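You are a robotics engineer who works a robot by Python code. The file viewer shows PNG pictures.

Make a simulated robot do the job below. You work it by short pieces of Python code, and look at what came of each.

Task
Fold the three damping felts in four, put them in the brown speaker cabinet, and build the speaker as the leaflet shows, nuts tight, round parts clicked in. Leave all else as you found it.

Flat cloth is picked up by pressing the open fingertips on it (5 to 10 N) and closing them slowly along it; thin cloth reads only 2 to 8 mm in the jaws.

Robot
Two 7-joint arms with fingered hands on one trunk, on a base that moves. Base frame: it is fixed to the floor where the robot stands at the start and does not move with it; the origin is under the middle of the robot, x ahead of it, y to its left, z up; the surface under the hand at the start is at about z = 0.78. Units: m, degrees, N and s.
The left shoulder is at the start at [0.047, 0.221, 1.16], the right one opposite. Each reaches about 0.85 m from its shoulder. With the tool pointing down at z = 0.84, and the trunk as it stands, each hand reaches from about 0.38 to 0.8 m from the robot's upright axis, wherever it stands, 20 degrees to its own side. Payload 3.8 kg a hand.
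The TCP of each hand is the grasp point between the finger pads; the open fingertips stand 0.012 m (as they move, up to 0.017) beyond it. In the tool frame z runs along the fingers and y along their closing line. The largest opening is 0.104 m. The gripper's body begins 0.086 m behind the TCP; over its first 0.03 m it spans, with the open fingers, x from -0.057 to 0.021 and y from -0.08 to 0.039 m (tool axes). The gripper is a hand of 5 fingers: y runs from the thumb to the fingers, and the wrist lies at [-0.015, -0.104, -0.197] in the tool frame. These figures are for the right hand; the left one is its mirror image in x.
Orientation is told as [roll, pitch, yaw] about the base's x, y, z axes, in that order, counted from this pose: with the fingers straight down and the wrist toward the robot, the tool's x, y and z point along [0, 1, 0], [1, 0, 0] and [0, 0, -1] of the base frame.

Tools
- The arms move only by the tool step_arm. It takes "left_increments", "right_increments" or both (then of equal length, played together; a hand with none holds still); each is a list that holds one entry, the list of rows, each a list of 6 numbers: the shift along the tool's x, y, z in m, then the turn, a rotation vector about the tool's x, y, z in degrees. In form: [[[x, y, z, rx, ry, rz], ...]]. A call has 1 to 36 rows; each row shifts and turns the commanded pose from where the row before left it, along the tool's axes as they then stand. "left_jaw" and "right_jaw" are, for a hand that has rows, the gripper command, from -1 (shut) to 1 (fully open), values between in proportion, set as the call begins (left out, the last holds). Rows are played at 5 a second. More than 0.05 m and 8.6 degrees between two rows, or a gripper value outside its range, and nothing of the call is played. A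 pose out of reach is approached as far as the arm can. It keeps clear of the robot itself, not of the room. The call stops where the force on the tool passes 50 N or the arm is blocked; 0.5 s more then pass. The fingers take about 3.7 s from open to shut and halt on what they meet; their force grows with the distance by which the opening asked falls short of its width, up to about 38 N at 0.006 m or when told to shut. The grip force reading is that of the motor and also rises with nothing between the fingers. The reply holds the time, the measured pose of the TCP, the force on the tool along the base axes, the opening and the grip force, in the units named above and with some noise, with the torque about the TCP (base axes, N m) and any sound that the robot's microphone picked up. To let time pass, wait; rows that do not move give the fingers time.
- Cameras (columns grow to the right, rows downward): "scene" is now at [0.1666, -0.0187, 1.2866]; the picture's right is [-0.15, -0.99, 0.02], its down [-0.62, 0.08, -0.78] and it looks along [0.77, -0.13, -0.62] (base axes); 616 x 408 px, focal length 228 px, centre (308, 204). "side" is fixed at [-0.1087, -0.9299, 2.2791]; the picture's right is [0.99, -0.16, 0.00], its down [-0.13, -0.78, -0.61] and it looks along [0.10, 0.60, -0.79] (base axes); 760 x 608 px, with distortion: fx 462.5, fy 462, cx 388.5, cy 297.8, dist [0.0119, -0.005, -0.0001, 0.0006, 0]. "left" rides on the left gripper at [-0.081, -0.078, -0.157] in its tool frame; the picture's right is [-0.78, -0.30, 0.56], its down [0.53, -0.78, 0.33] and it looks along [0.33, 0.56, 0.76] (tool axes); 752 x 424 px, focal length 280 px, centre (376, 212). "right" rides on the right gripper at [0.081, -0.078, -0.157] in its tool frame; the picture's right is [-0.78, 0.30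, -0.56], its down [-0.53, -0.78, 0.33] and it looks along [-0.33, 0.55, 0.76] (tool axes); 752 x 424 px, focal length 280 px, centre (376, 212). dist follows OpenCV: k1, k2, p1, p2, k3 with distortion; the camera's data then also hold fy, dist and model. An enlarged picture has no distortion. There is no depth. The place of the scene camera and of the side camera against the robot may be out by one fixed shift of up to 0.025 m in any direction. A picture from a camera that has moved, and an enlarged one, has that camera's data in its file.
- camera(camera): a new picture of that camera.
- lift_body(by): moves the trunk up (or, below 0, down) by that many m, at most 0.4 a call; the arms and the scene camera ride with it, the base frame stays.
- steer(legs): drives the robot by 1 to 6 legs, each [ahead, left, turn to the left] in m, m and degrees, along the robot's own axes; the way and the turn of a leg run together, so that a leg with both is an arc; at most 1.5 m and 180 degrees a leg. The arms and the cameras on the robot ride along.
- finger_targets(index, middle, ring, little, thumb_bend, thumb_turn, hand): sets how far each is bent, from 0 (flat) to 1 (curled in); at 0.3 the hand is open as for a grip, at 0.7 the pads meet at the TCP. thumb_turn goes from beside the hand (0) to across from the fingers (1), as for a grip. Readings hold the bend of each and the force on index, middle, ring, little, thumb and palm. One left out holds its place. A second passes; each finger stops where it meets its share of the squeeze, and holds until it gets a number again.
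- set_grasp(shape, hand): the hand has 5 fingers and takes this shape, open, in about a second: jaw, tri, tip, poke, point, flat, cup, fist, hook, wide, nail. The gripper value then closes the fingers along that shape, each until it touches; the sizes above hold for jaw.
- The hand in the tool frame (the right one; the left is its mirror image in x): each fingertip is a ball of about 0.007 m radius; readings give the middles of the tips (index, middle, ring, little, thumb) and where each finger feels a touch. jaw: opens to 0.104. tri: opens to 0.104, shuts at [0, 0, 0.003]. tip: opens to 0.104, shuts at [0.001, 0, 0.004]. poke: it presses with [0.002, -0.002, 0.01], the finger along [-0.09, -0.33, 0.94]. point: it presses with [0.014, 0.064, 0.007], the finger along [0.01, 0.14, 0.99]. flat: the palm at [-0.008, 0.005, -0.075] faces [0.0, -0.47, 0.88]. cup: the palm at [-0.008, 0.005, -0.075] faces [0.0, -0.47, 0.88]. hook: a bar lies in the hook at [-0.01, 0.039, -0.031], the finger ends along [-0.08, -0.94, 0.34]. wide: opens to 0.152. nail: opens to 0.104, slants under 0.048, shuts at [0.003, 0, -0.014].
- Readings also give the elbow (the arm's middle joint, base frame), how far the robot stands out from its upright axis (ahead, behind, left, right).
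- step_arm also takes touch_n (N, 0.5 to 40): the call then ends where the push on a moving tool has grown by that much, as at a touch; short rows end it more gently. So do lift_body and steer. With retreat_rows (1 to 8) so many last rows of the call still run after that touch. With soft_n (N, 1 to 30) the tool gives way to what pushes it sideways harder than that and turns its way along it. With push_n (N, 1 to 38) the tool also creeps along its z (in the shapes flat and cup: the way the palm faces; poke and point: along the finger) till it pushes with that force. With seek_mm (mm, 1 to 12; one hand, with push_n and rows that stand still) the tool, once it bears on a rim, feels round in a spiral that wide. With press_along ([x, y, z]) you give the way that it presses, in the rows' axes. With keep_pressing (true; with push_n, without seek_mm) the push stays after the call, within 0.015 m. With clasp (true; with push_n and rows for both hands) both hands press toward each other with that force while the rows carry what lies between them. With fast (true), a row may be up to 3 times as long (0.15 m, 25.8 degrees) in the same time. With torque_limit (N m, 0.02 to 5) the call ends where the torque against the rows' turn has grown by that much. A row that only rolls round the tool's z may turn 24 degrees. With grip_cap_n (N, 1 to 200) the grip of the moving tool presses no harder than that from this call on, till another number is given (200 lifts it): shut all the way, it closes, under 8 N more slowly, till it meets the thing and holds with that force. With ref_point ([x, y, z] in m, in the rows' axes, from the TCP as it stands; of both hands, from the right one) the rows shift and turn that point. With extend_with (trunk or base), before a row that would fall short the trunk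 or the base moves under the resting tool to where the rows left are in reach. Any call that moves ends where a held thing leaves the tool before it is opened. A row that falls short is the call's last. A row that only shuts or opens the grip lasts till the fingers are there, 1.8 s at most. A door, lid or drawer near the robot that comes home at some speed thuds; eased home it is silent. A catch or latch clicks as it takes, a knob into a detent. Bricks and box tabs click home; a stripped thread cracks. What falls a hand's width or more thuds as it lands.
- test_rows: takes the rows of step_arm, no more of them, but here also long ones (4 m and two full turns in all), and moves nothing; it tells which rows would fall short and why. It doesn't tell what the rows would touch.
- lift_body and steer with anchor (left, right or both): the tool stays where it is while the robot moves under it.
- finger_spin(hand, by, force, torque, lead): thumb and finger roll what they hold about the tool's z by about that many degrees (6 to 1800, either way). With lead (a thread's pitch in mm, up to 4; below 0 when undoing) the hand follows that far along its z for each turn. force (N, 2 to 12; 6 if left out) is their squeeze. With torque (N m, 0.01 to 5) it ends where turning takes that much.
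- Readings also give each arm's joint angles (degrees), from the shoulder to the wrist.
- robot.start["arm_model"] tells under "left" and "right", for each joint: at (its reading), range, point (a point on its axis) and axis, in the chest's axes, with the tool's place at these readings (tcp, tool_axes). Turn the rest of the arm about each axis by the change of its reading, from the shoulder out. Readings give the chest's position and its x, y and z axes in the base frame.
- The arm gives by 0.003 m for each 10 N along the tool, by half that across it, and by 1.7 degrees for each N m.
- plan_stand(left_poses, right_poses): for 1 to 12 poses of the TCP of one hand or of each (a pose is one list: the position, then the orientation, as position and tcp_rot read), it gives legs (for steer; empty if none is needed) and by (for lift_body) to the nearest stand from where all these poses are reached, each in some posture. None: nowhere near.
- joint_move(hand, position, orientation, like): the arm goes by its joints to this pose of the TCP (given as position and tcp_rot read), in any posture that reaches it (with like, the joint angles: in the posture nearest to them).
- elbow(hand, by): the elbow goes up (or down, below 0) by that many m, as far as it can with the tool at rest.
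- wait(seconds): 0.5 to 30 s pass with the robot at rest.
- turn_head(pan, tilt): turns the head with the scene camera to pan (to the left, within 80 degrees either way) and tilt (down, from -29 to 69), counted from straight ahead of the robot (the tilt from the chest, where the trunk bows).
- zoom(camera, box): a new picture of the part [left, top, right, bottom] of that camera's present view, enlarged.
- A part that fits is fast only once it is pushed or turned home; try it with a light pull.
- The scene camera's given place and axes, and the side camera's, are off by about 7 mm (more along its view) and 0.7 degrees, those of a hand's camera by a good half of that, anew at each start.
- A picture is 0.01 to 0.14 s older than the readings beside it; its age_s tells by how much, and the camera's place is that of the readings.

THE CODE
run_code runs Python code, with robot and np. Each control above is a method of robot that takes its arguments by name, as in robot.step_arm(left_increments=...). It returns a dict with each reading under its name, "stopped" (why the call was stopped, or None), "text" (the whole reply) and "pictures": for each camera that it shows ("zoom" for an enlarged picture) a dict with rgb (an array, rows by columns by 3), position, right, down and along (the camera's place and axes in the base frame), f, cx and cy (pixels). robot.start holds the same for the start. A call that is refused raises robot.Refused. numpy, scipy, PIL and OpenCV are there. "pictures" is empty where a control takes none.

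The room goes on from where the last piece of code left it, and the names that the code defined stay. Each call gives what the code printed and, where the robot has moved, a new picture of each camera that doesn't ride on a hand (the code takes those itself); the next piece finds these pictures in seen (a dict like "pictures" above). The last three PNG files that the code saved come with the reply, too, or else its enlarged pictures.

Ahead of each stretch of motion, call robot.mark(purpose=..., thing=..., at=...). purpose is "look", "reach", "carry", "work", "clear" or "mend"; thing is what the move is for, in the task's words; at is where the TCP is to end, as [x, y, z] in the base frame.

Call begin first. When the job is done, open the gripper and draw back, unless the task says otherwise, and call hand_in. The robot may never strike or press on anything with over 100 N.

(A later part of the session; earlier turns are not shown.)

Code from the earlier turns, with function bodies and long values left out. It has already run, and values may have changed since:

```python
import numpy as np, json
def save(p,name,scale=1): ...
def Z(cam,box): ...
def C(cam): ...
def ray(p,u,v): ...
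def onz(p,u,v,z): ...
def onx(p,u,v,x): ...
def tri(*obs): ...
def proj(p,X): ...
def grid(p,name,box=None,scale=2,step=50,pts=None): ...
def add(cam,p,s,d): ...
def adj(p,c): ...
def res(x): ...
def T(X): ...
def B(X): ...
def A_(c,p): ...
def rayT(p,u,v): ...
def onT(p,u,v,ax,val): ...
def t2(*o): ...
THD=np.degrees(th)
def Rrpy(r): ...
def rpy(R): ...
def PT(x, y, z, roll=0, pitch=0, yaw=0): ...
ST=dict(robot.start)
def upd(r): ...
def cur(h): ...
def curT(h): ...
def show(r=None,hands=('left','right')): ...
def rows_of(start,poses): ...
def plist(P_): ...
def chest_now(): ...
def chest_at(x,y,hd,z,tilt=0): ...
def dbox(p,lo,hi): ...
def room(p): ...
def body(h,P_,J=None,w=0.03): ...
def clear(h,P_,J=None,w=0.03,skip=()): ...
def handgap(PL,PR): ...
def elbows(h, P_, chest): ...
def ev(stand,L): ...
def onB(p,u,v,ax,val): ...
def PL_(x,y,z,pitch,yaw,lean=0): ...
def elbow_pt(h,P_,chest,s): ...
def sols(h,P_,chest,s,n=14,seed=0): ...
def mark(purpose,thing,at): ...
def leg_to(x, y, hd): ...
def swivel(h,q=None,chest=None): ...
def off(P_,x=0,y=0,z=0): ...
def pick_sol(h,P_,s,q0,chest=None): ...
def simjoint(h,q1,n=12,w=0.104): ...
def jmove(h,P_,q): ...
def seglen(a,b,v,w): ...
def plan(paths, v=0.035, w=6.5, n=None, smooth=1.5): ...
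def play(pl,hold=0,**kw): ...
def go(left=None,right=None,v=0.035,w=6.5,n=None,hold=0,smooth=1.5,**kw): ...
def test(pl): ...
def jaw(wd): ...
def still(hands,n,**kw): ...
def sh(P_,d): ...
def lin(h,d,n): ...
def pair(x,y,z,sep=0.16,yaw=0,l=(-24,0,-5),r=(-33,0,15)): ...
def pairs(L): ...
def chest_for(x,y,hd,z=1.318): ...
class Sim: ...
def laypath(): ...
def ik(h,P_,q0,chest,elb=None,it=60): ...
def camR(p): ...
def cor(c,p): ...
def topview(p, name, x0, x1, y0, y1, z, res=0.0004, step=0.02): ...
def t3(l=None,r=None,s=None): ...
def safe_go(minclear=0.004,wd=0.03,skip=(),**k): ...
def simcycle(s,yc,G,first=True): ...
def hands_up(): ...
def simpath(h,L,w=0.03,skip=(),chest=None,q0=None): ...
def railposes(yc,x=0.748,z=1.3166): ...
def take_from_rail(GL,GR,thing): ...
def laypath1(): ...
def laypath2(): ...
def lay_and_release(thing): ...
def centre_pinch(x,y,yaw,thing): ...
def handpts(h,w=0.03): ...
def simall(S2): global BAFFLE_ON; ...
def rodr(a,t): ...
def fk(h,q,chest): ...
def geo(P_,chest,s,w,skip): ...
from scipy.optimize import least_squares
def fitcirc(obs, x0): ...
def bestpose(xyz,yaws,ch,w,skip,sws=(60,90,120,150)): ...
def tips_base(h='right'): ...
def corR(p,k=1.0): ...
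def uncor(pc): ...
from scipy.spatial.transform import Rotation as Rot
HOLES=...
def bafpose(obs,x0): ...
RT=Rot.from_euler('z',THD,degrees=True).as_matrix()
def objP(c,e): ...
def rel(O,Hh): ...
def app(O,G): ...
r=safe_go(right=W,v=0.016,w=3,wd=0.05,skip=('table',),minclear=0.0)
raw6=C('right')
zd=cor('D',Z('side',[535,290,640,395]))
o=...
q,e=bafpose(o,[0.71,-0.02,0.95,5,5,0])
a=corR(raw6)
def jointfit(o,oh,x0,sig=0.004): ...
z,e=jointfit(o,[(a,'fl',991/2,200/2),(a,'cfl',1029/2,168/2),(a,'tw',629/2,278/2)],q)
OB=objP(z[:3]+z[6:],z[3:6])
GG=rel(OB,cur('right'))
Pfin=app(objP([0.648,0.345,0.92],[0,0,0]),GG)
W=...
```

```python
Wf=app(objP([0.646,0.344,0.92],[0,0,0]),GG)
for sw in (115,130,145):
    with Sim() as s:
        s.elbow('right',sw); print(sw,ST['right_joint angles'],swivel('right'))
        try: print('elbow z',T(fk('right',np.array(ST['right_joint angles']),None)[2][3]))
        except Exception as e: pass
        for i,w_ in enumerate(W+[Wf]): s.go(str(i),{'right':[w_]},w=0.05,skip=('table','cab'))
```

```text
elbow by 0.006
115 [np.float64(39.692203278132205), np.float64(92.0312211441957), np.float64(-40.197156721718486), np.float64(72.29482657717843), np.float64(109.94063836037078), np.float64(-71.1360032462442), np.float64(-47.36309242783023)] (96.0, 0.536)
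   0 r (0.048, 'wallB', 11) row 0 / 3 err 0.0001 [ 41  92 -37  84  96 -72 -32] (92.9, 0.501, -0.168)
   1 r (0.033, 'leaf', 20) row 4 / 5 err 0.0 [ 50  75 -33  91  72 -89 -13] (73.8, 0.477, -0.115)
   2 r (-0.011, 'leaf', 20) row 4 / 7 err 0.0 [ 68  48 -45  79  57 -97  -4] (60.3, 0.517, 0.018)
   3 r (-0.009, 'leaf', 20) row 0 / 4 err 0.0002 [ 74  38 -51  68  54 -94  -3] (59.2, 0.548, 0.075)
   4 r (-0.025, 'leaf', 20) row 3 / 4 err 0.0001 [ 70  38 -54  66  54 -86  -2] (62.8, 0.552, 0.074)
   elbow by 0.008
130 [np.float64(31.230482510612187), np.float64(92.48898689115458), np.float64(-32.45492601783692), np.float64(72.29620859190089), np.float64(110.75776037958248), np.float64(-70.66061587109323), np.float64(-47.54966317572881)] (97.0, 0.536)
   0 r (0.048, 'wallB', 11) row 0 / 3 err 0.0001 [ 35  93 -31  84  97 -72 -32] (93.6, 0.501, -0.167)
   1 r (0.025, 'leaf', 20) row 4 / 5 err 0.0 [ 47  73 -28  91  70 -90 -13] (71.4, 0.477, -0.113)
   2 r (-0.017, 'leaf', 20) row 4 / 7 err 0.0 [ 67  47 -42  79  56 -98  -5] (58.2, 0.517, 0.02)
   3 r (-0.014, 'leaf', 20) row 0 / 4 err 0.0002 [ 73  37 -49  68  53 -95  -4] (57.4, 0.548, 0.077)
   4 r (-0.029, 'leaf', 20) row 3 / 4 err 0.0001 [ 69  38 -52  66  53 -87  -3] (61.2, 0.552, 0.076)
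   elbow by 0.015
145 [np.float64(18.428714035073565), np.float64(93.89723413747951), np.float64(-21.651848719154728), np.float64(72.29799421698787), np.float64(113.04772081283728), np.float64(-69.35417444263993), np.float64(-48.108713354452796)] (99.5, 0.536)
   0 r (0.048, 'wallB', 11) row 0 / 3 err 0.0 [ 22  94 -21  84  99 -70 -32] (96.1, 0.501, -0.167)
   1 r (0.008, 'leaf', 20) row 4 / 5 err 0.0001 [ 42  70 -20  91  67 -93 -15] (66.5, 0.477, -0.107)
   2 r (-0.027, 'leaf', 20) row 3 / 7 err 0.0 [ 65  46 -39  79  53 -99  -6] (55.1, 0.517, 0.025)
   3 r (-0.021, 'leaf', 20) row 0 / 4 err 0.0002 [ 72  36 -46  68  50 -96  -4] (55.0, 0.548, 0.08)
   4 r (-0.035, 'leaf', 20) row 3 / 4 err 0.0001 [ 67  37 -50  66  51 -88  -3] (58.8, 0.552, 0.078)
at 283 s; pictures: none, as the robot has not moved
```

```python
r=safe_go(right=W[:2],v=0.025,w=3.5,wd=0.05,skip=('table',),minclear=0.01)
show(r,('right',)); print(swivel('right'),ST['right_fingertips'],ST.get('right_touch'),ST['right_wrist_torque'])
for sw in (0,100,115):
    with Sim() as s:
        if sw: s.elbow('right',sw)
        print(sw,np.round(ST['right_joint angles']),swivel('right'))
        for i,w_ in enumerate(W[2:]+[Wf]): s.go(str(i),{'right':[w_]},w=0.05,skip=('table','cab'))
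raw7=C('right'); save(raw7,'a.png',1)
zd=cor('D',Z('side',[515,255,635,375])); save(zd,'b.png',1)
```

```text
stopped: None | ["right joints allow a turn about the tool's z of: [90.0, -70.0]", 'stops so far: 3']
right T [0.7045 0.1301 0.9697] [-10.3  25.5  61.5] w 0.0315 gf 35.5 F [0.0, -0.1, -3.0] ff [32.1, 14.7, 2.2, 0.0, 41.7, 0.0] 
    q [57.4, 76.2, -42.6, 90.2, 74.1, -86.7, -12.3] elb [ 0.464 -0.112  1.144]
base T [0.023 0.146] 45.4 chest [0.03  0.146 1.19 ] tilt 6.1 travel [-0.259, 0.197] t 285.0
(77.0, 0.48) [[0.0069, 0.0195, 0.0011], [-0.0079, 0.0177, 0.0004], [-0.0243, -0.0055, -0.0657], [-0.0371, -0.0056, -0.0714], [0.0003, -0.024, 0.0028]] [[0.0113, 0.0339, -0.0335], [-0.0116, 0.0426, -0.0337], [-0.0285, 0.0206, -0.0295], None, [-0.0001, -0.0235, -0.0092]] [0.0, -0.08, 0.02]
0 [ 57.  76. -43.  90.  74. -87. -12.] (77.0, 0.48)
   0 r (0.001, 'leaf', 20) row 5 / 7 err 0.0002 [ 71  50 -50  79  61 -94  -3] (64.4, 0.517, 0.013)
   1 r (0.002, 'leaf', 20) row 0 / 4 err 0.0002 [ 76  39 -55  68  57 -92  -2] (63.1, 0.548, 0.072)
   2 r (-0.018, 'leaf', 20) row 3 / 4 err 0.0001 [ 71  39 -58  66  57 -85  -1] (65.9, 0.552, 0.071)
   elbow by 0.035
100 [ 90.  81. -81.  91.  81. -80. -11.] (87.0, 0.477)
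   0 r (0.051, 'leaf', 20) row 5 / 7 err 0.0002 [ 88  55 -76  79  74 -85   1] (81.4, 0.517, -0.001)
   1 r (0.045, 'leaf', 20) row 3 / 4 err 0.0002 [ 88  43 -76  68  71 -85   2] (79.6, 0.548, 0.061)
   2 r (0.019, 'leaf', 20) row 3 / 4 err 0.0001 [ 82  42 -77  66  69 -78   2] (80.7, 0.552, 0.062)
   elbow by 0.049
115 [ 109.   81. -103.   91.   84.  -77.  -10.] (91.2, 0.477)
   0 r (0.075, 'rail', 18) row 0 / 7 err 0.0002 [100  56 -94  79  82 -79   2] (91.4, 0.517, -0.003)
   1 r (0.073, 'leaf', 20) row 3 / 4 err 0.0002 [ 97  44 -91  68  80 -79   3] (90.4, 0.548, 0.059)
   2 r (0.043, 'leaf', 20) row 3 / 4 err 0.0001 [ 90  43 -90  66  77 -73   4] (90.6, 0.552, 0.062)
at 285 s; pictures: scene, side, a.png, b.png
```

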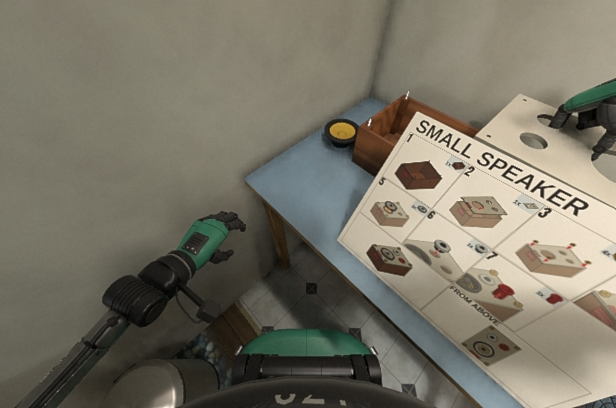

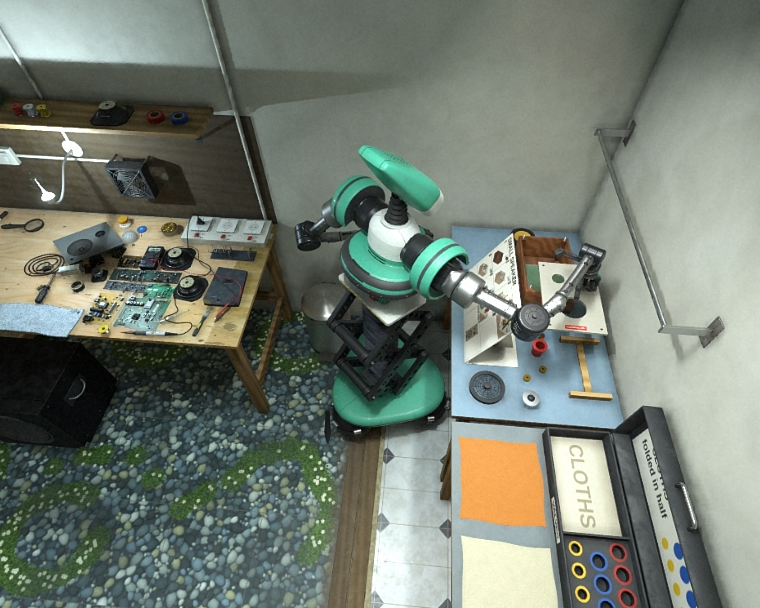

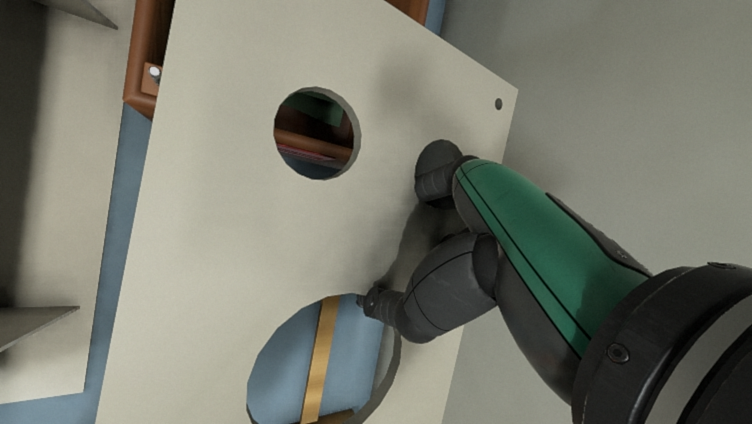

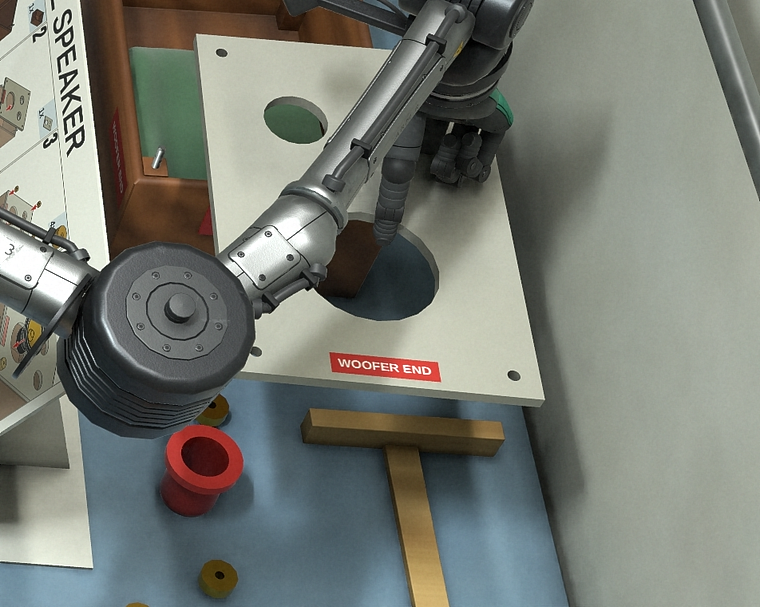

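```python
r=upd(robot.elbow(hand='right',by=0.06)); show(r,('right',)); print(swivel('right'))
assert not r['stopped']
W2=[app(objP(c,[0,0,0]),GG) for c in ([0.652,0.28,0.995],[0.646,0.344,0.975])]
r=safe_go(right=W2,v=0.025,w=3.5,wd=0.05,skip=('table',),minclear=0.02)
show(r,('right',)); print(swivel('right'),ST['right_fingertips'],ST.get('right_touch'),ST['right_wrist_torque'])
raw7=C('right'); save(raw7,'a.png',2)
zd=cor('D',Z('side',[510,205,610,315])); save(zd,'b.png',2)
zs=cor('S',Z('scene',[340,60,540,180])); save(zs,'c.png',2)
```

```text
stopped: None | ['stops so far: 3']
right T [0.7041 0.1306 0.97  ] [-10.3  25.4  61.6] w 0.0315 gf 35.1 F [0.0, -0.1, -3.1] ff [32.1, 14.6, 2.3, 0.0, 41.8, 0.1] 
    q [114.1, 79.4, -109.4, 90.2, 85.7, -75.8, -10.4] elb [ 0.464 -0.118  1.201]
base T [0.023 0.146] 45.4 chest [0.029 0.146 1.191] tilt 5.9 travel [-0.259, 0.197] t 286.9
(93.2, 0.48)
stopped: None | ["right joints allow a turn about the tool's z of: [100.0, -40.0]", 'stops so far: 3']
right T [0.6761 0.354  0.9491] [-10.1  25.5  61.7] w 0.0312 gf 35.1 F [-0.2, -0.1, -2.9] ff [33.3, 18.1, 2.2, 0.0, 43.2, 0.1] 
    q [107.5, 41.0, -112.3, 65.7, 93.9, -69.7, 2.9] elb [0.494 0.072 1.22 ]
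base T [0.023 0.146] 45.4 chest [0.03  0.146 1.19 ] tilt 6.0 travel [-0.259, 0.197] t 289.5
(106.5, 0.553) [[0.007, 0.021, 0.002], [-0.0085, 0.0164, 0.0001], [-0.0243, -0.0055, -0.0657], [-0.0371, -0.0056, -0.0714], [0.0015, -0.0238, 0.0018]] [[0.0124, 0.0339, -0.0333], [-0.0115, 0.0429, -0.0336], [-0.0275, 0.0198, -0.0286], None, [-0.0003, -0.0233, -0.009]] [0.0, -0.11, 0.02]
at 289 s; pictures: scene, side, a.png, b.png, c.png
```

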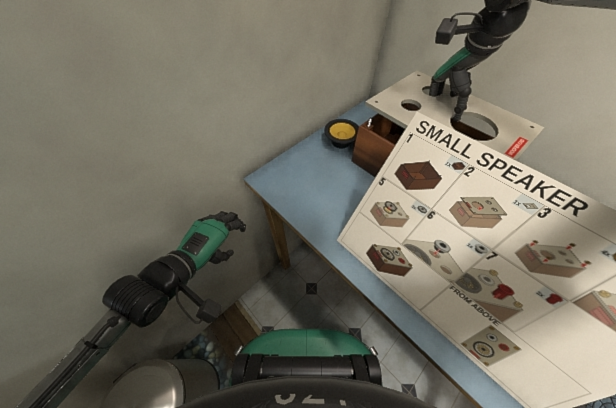

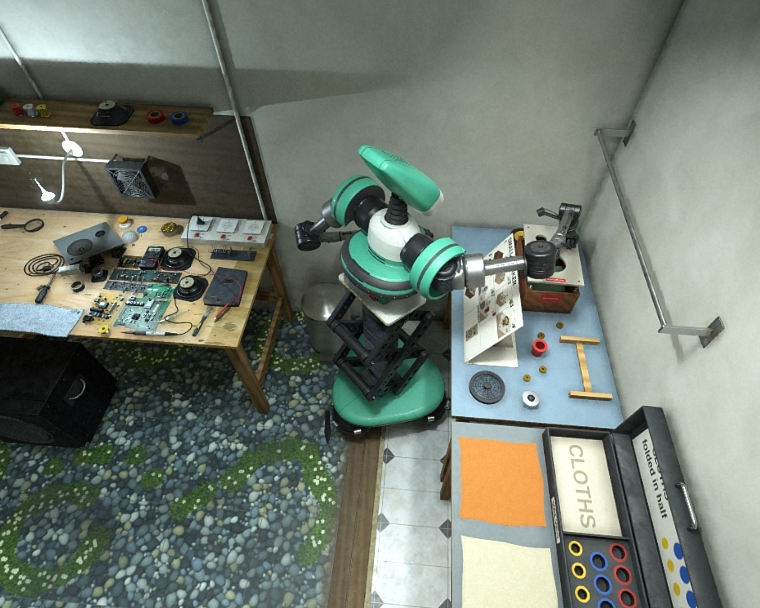

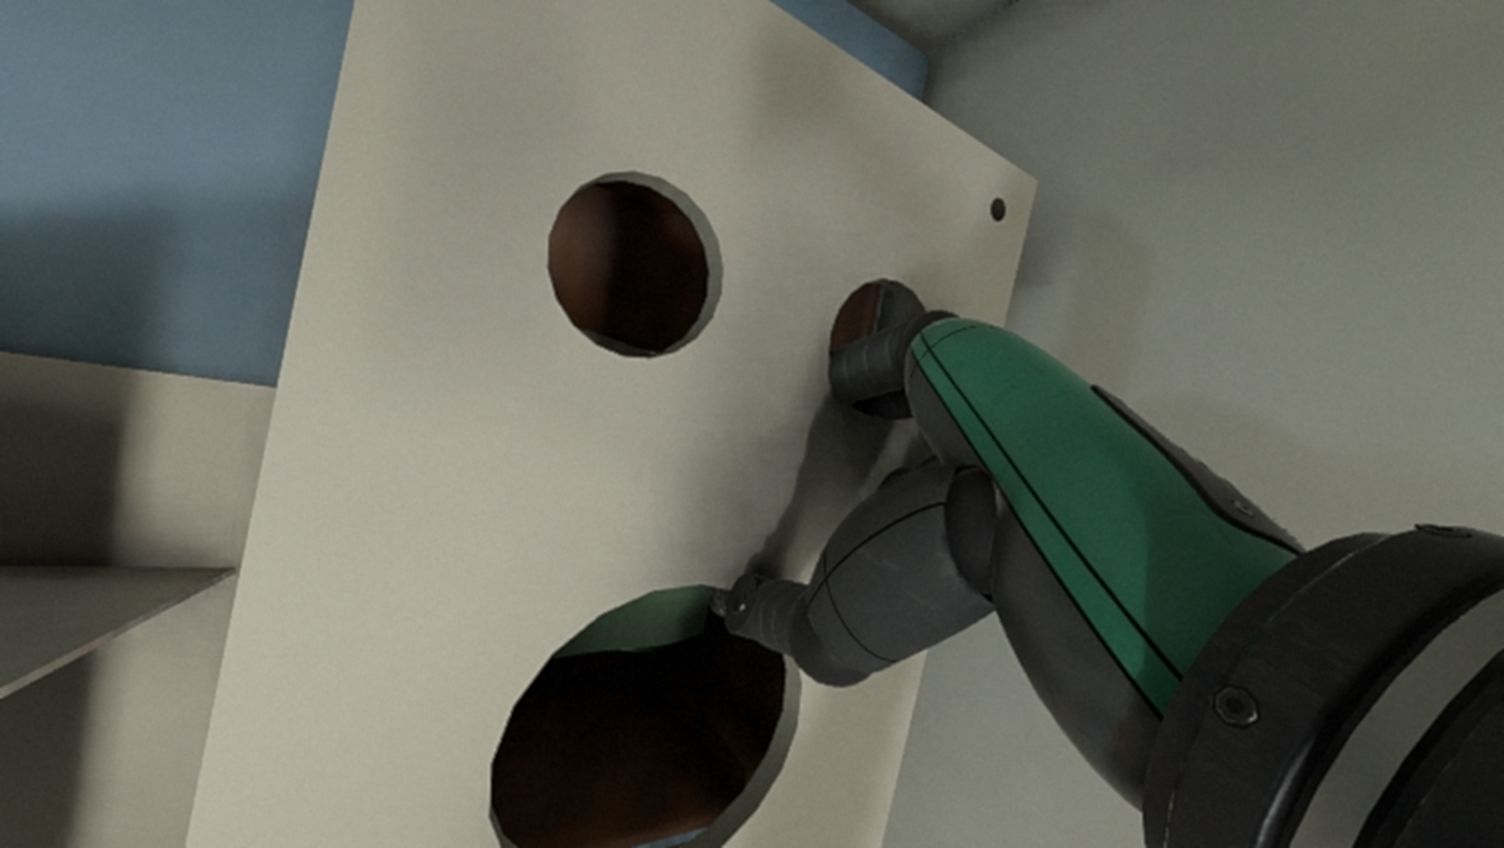

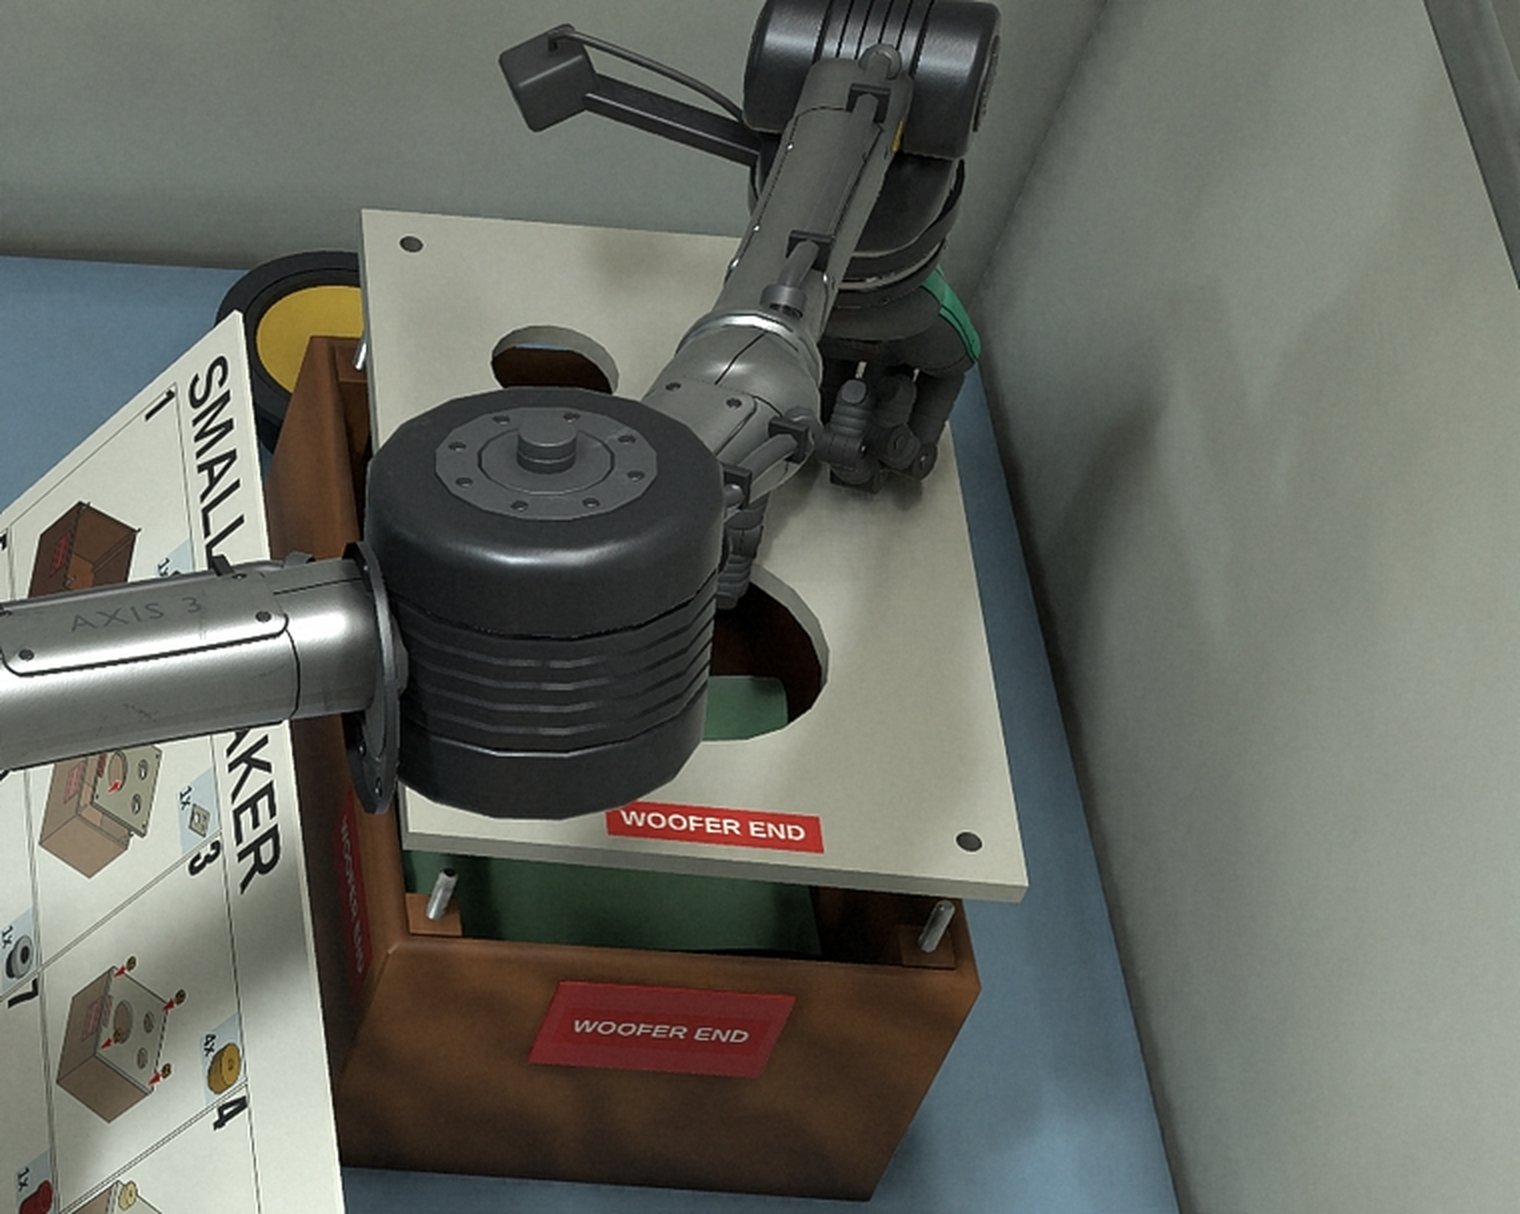

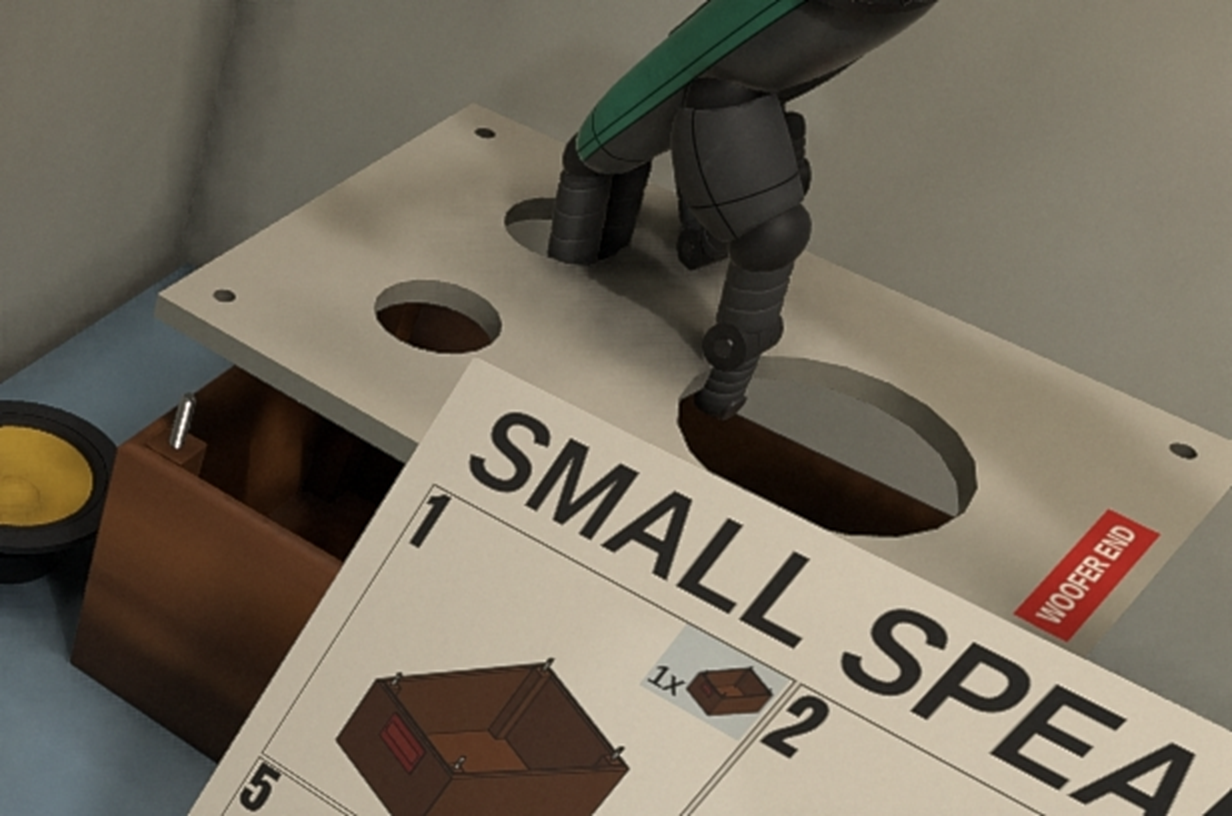

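```python
z1=cor('D',Z('side',[526,258,586,300])); grid(z1,'a.png',scale=2,step=50)
z2=cor('D',Z('side',[515,217,560,247])); grid(z2,'b.png',scale=2,step=50)
z3=cor('S',Z('scene',[345,65,445,145])); grid(z3,'c.png',scale=2,step=50)
```

```text
at 289 s; pictures: a.png, b.png, c.png
```

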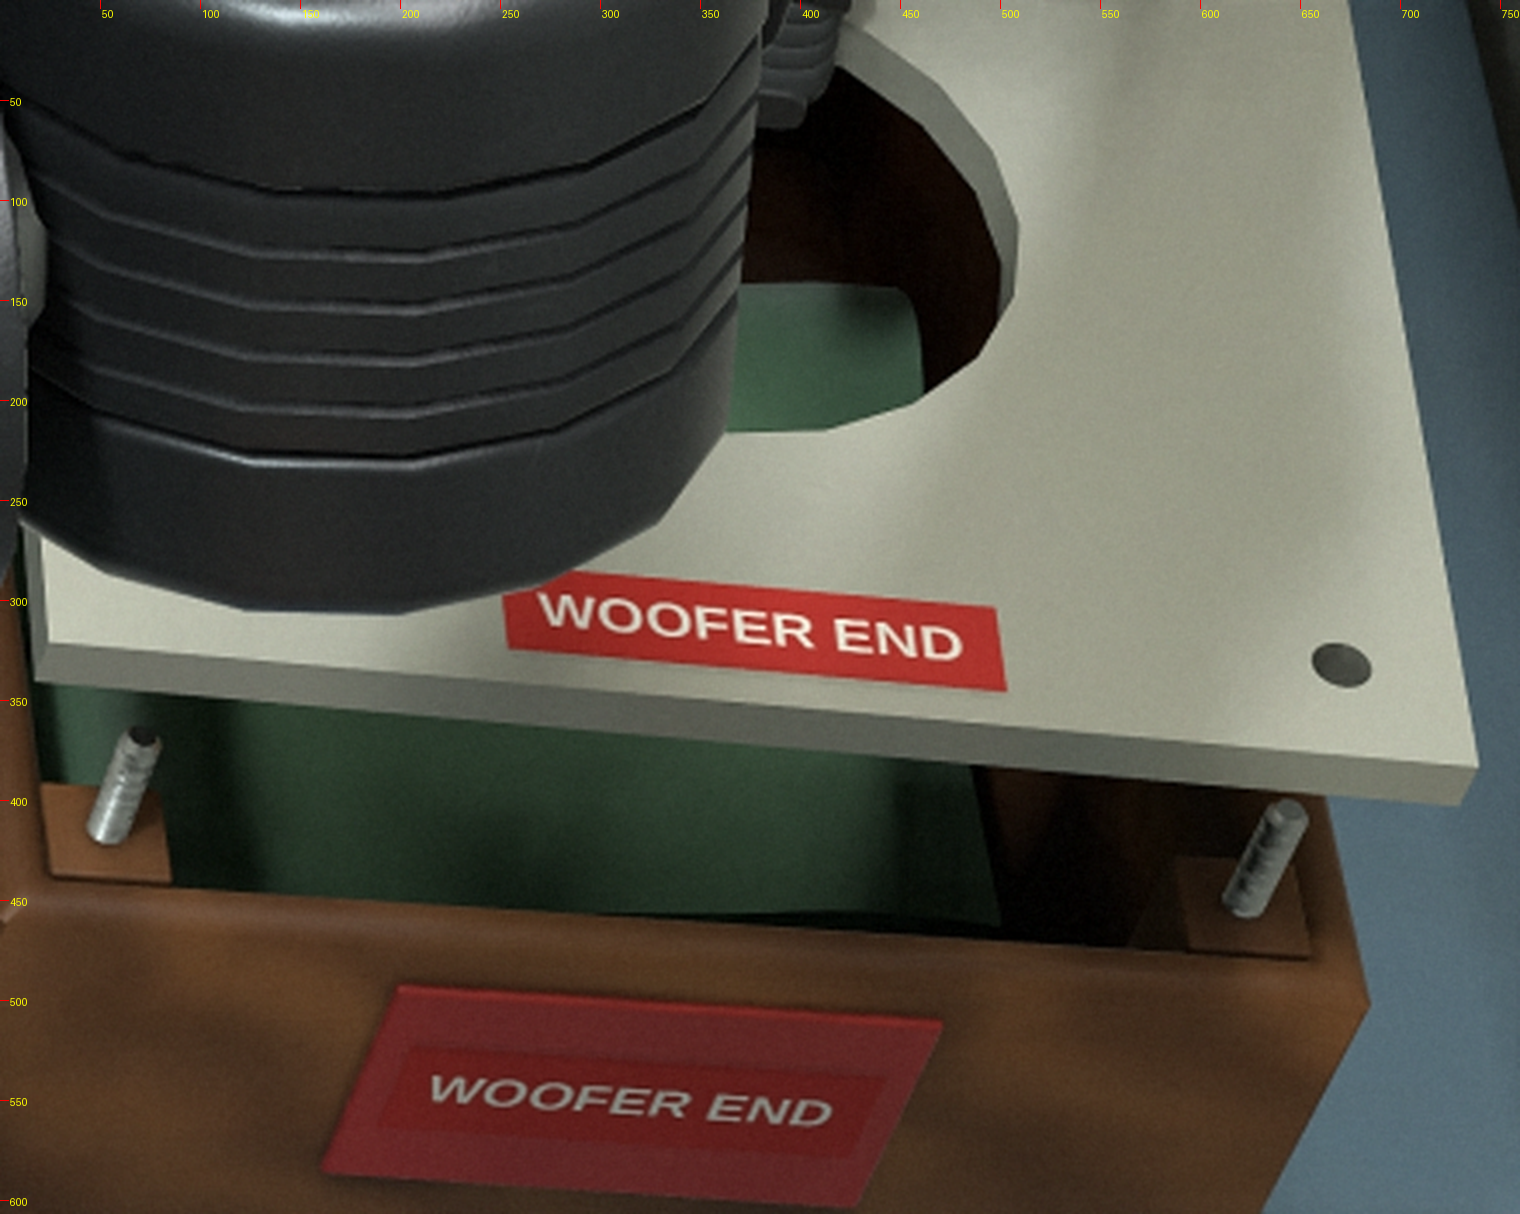

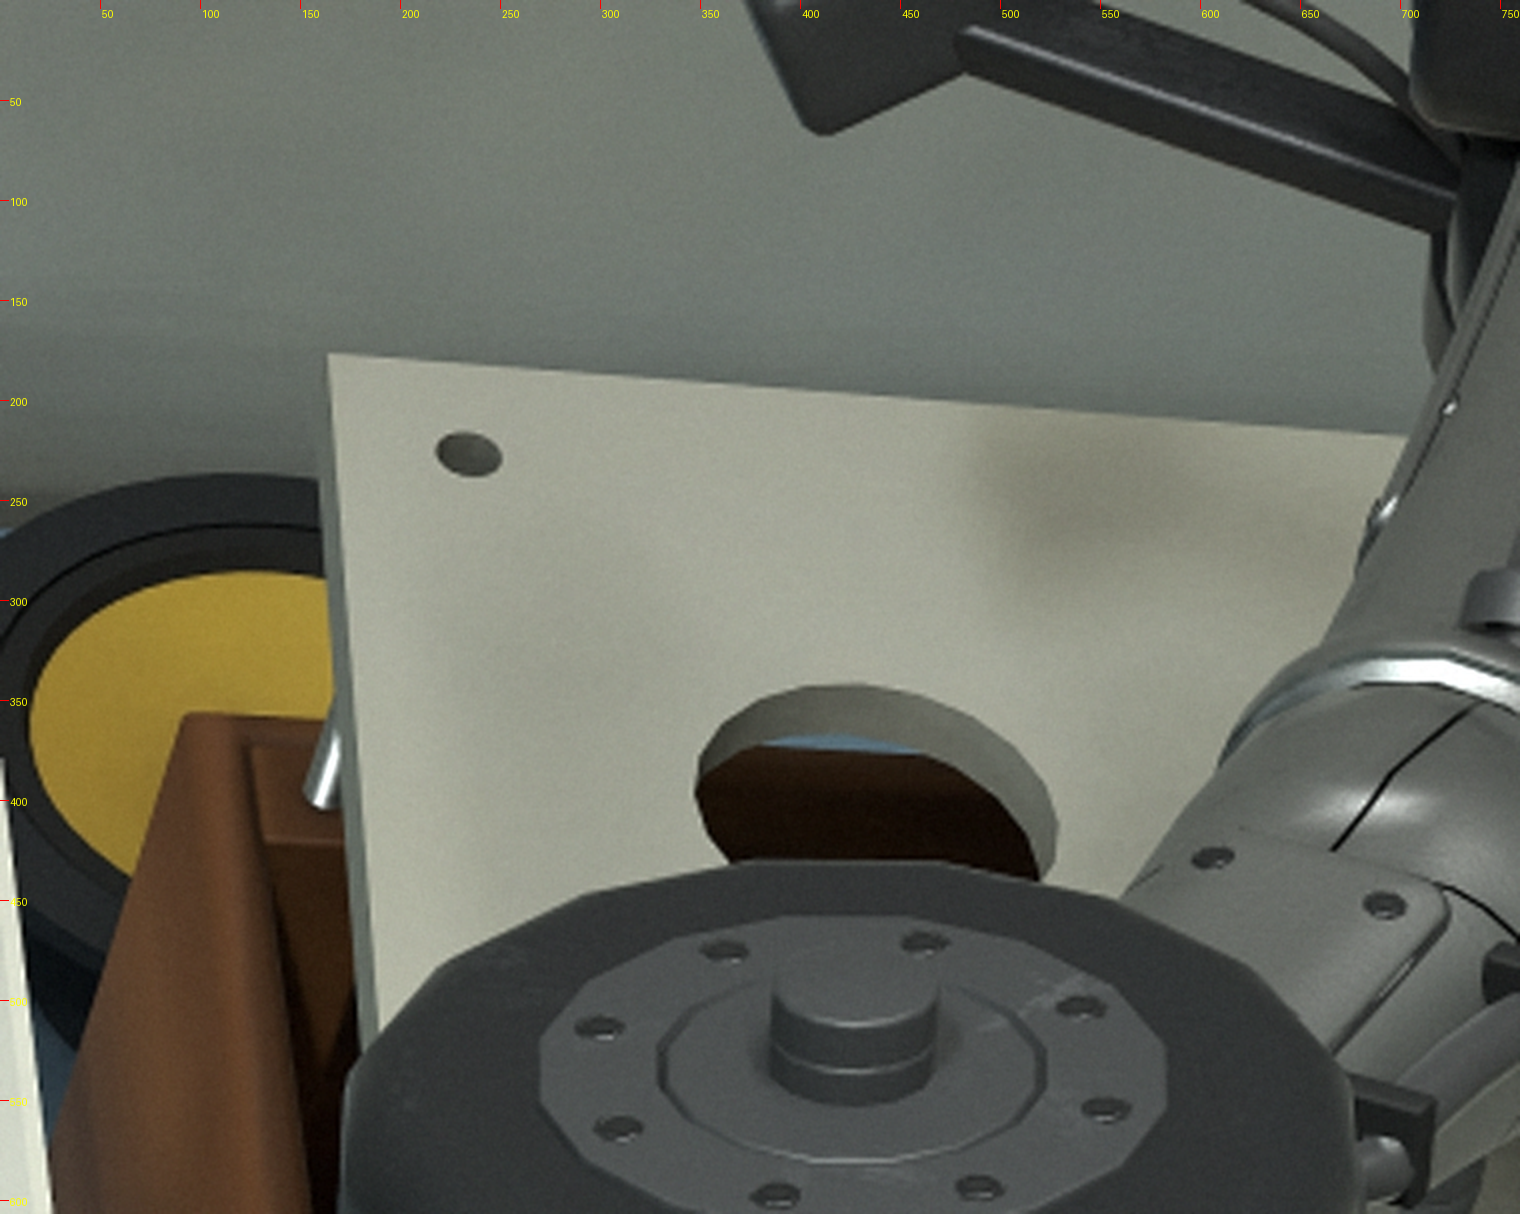

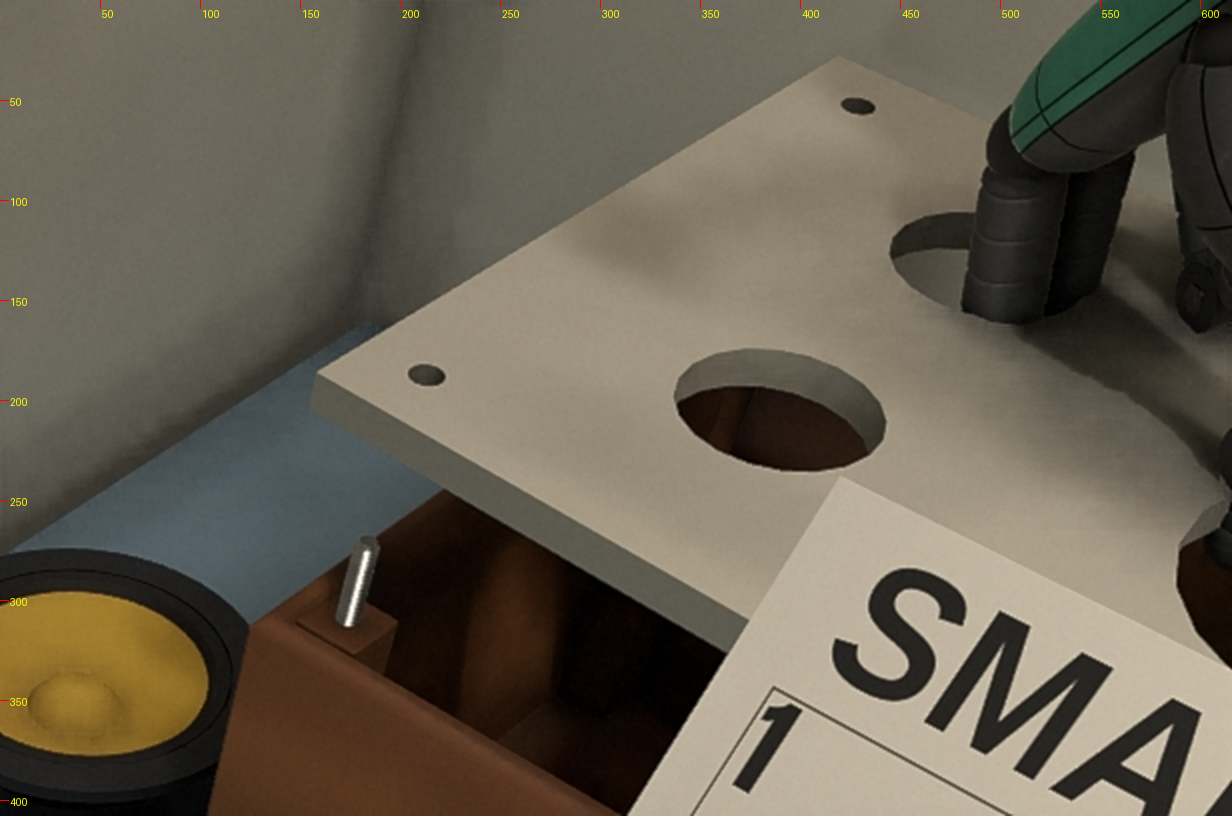

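```python
SG={'nl':(-1,1),'fl':(1,1),'nr':(-1,-1),'fr':(1,-1)}
def tweak(p,d):
    q=dict(p); Rd=Rot.from_rotvec(d[3:]).as_matrix()
    q['position']=np.array(p['position'])+d[:3]
    for k in ('right','down','along'): q[k]=Rd@np.array(p[k])
    return q
def fitall(obs,b0,fix=None):
    # obs: (pic,isScene,kind,key,u2,v2); kind h(ole) c(orner) b(ase of stud) t(ip)
    def res(z):
        b=z[:6]; cab=z[6:10]; hx,hy,cx,cy,hs=z[10:15]; d=z[15:21]
        R=Rot.from_euler('xyz',b[3:],degrees=True).as_matrix(); Rc=Rot.from_euler('z',cab[3],degrees=True).as_matrix(); out=[]
        for p,sc,kind,k,u,v in obs:
            sx,sy=SG[k]
            if kind=='h': X=b[:3]+R@[sx*hx,sy*hy,0]
            elif kind=='c': X=b[:3]+R@[sx*cx,sy*cy,0]
            elif kind=='b': X=cab[:3]+Rc@[sx*hx,sy*hy,0]
            else: X=cab[:3]+Rc@[sx*hx,sy*hy,hs]
            pp=tweak(p,d) if sc else p; X=B(X); dep=np.dot(X-np.array(pp['position']),pp['along'])
            out+=list((proj(pp,X)-np.array([u,v])/2)*dep/pp['f']/0.0003)
        out+=list(d[:3]/0.004)+list(d[3:]/0.006)+[(hx-.082)/.001,(hy-.132)/.001,(cx-.0985)/.001,(cy-.1485)/.001,(cab[2]-0.914)/0.002,cab[3]/1.0]
        return np.array(out)
    x0=np.array(list(b0)+[0.642,0.3405,0.914,0,.082,.132,.0985,.1485,0.021]+[0]*6)
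    s=least_squares(res,x0,x_scale=[.01]*3+[1]*3+[.01]*3+[1]+[.01]*5+[.01]*6)
    cov=np.linalg.inv(s.jac.T@s.jac); return s.x,np.abs(s.fun).max(),cov
OBC=[(z1,0,'b','nr',106,833),(z1,0,'t','nr',143,736),(z1,0,'b','fr',1243,904),(z1,0,'t','fr',1289,809),(z2,0,'b','nl',322,797),(z3,1,'b','nl',348,619),(z3,1,'t','nl',370,542)]
ob=[(z1,0,'h','fr',1341,665),(z1,0,'c','fr',1479,766),(z1,0,'c','nr',49,641),(z2,0,'h','nl',469,454),(z2,0,'c','nl',329,352),
    (z3,1,'h','nl',427,375),(z3,1,'h','fl',858,106),(z3,1,'c','nl',317,373),(z3,1,'c','fl',839,56),(zs,1,'h','fr',1183,451)]
z,e,cov=fitall(OBC+ob,[0.645,0.34,0.975,0,0,0]); print(z[:6],z[6:10],z[10:15],z[15:],e)
J=np.zeros((3,21)); J[0,0]=J[1,1]=J[2,5]=1; J[0,6]=J[1,7]=J[2,9]=-1; print('diff',J@z,np.sqrt(np.diag(J@cov@J.T)),np.sqrt(np.diag(cov))[:6])
```

```text
[ 0.6421  0.339   0.9755  0.1321 -0.3677 -2.3928] [0.6431 0.3432 0.9133 0.0167] [0.0822 0.1321 0.099  0.1489 0.0219] [ 0.0002 -0.0034  0.0022  0.0023  0.0008  0.0025] 1.0293154155055528
diff [-0.001  -0.0042 -2.4095] [0.0003 0.0004 0.0949] [0.0007 0.0016 0.0017 0.1086 0.1516 0.0701]
at 289 s; pictures: none, as the robot has not moved
```

```python
CABF=z[6:10].copy(); dA=np.array([0.004,0.004,-0.003])
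OB=objP(z[:3]+dA,z[3:6]); GG=rel(OB,cur('right'))
tgt=lambda zz: app(objP(np.array([CABF[0],CABF[1],zz])+dA,[0,0,CABF[3]]),GG)
r=safe_go(right=[tgt(0.962),tgt(0.948)],v=0.008,w=1.5,wd=0.05,skip=('table','cab'),minclear=0.02)
show(r,('right',)); print(swivel('right'))
z1=cor('D',Z('side',[526,258,586,300])); grid(z1,'a.png',scale=2,step=50)
z2=cor('D',Z('side',[515,217,560,247])); grid(z2,'b.png',scale=2,step=50)
z3=cor('S',Z('scene',[345,65,445,145])); grid(z3,'c.png',scale=2,step=50)
zs=cor('S',Z('scene',[340,60,540,180]))
```

```text
stopped: None | ["right joints allow a turn about the tool's z of: [100.0, -40.0]", 'stops so far: 3']
right T [0.6773 0.3596 0.9215] [-10.   25.9  63.9] w 0.0312 gf 34.6 F [-0.1, 0.1, -2.9] ff [33.3, 18.0, 2.3, 0.0, 43.2, 0.0] 
    q [103.9, 39.3, -111.8, 63.1, 93.6, -67.3, 0.3] elb [0.494 0.081 1.206]
base T [0.023 0.146] 45.4 chest [0.03  0.146 1.19 ] tilt 6.0 travel [-0.259, 0.197] t 291.0
(107.0, 0.56)
at 291 s; pictures: scene, side, a.png, b.png, c.png
```

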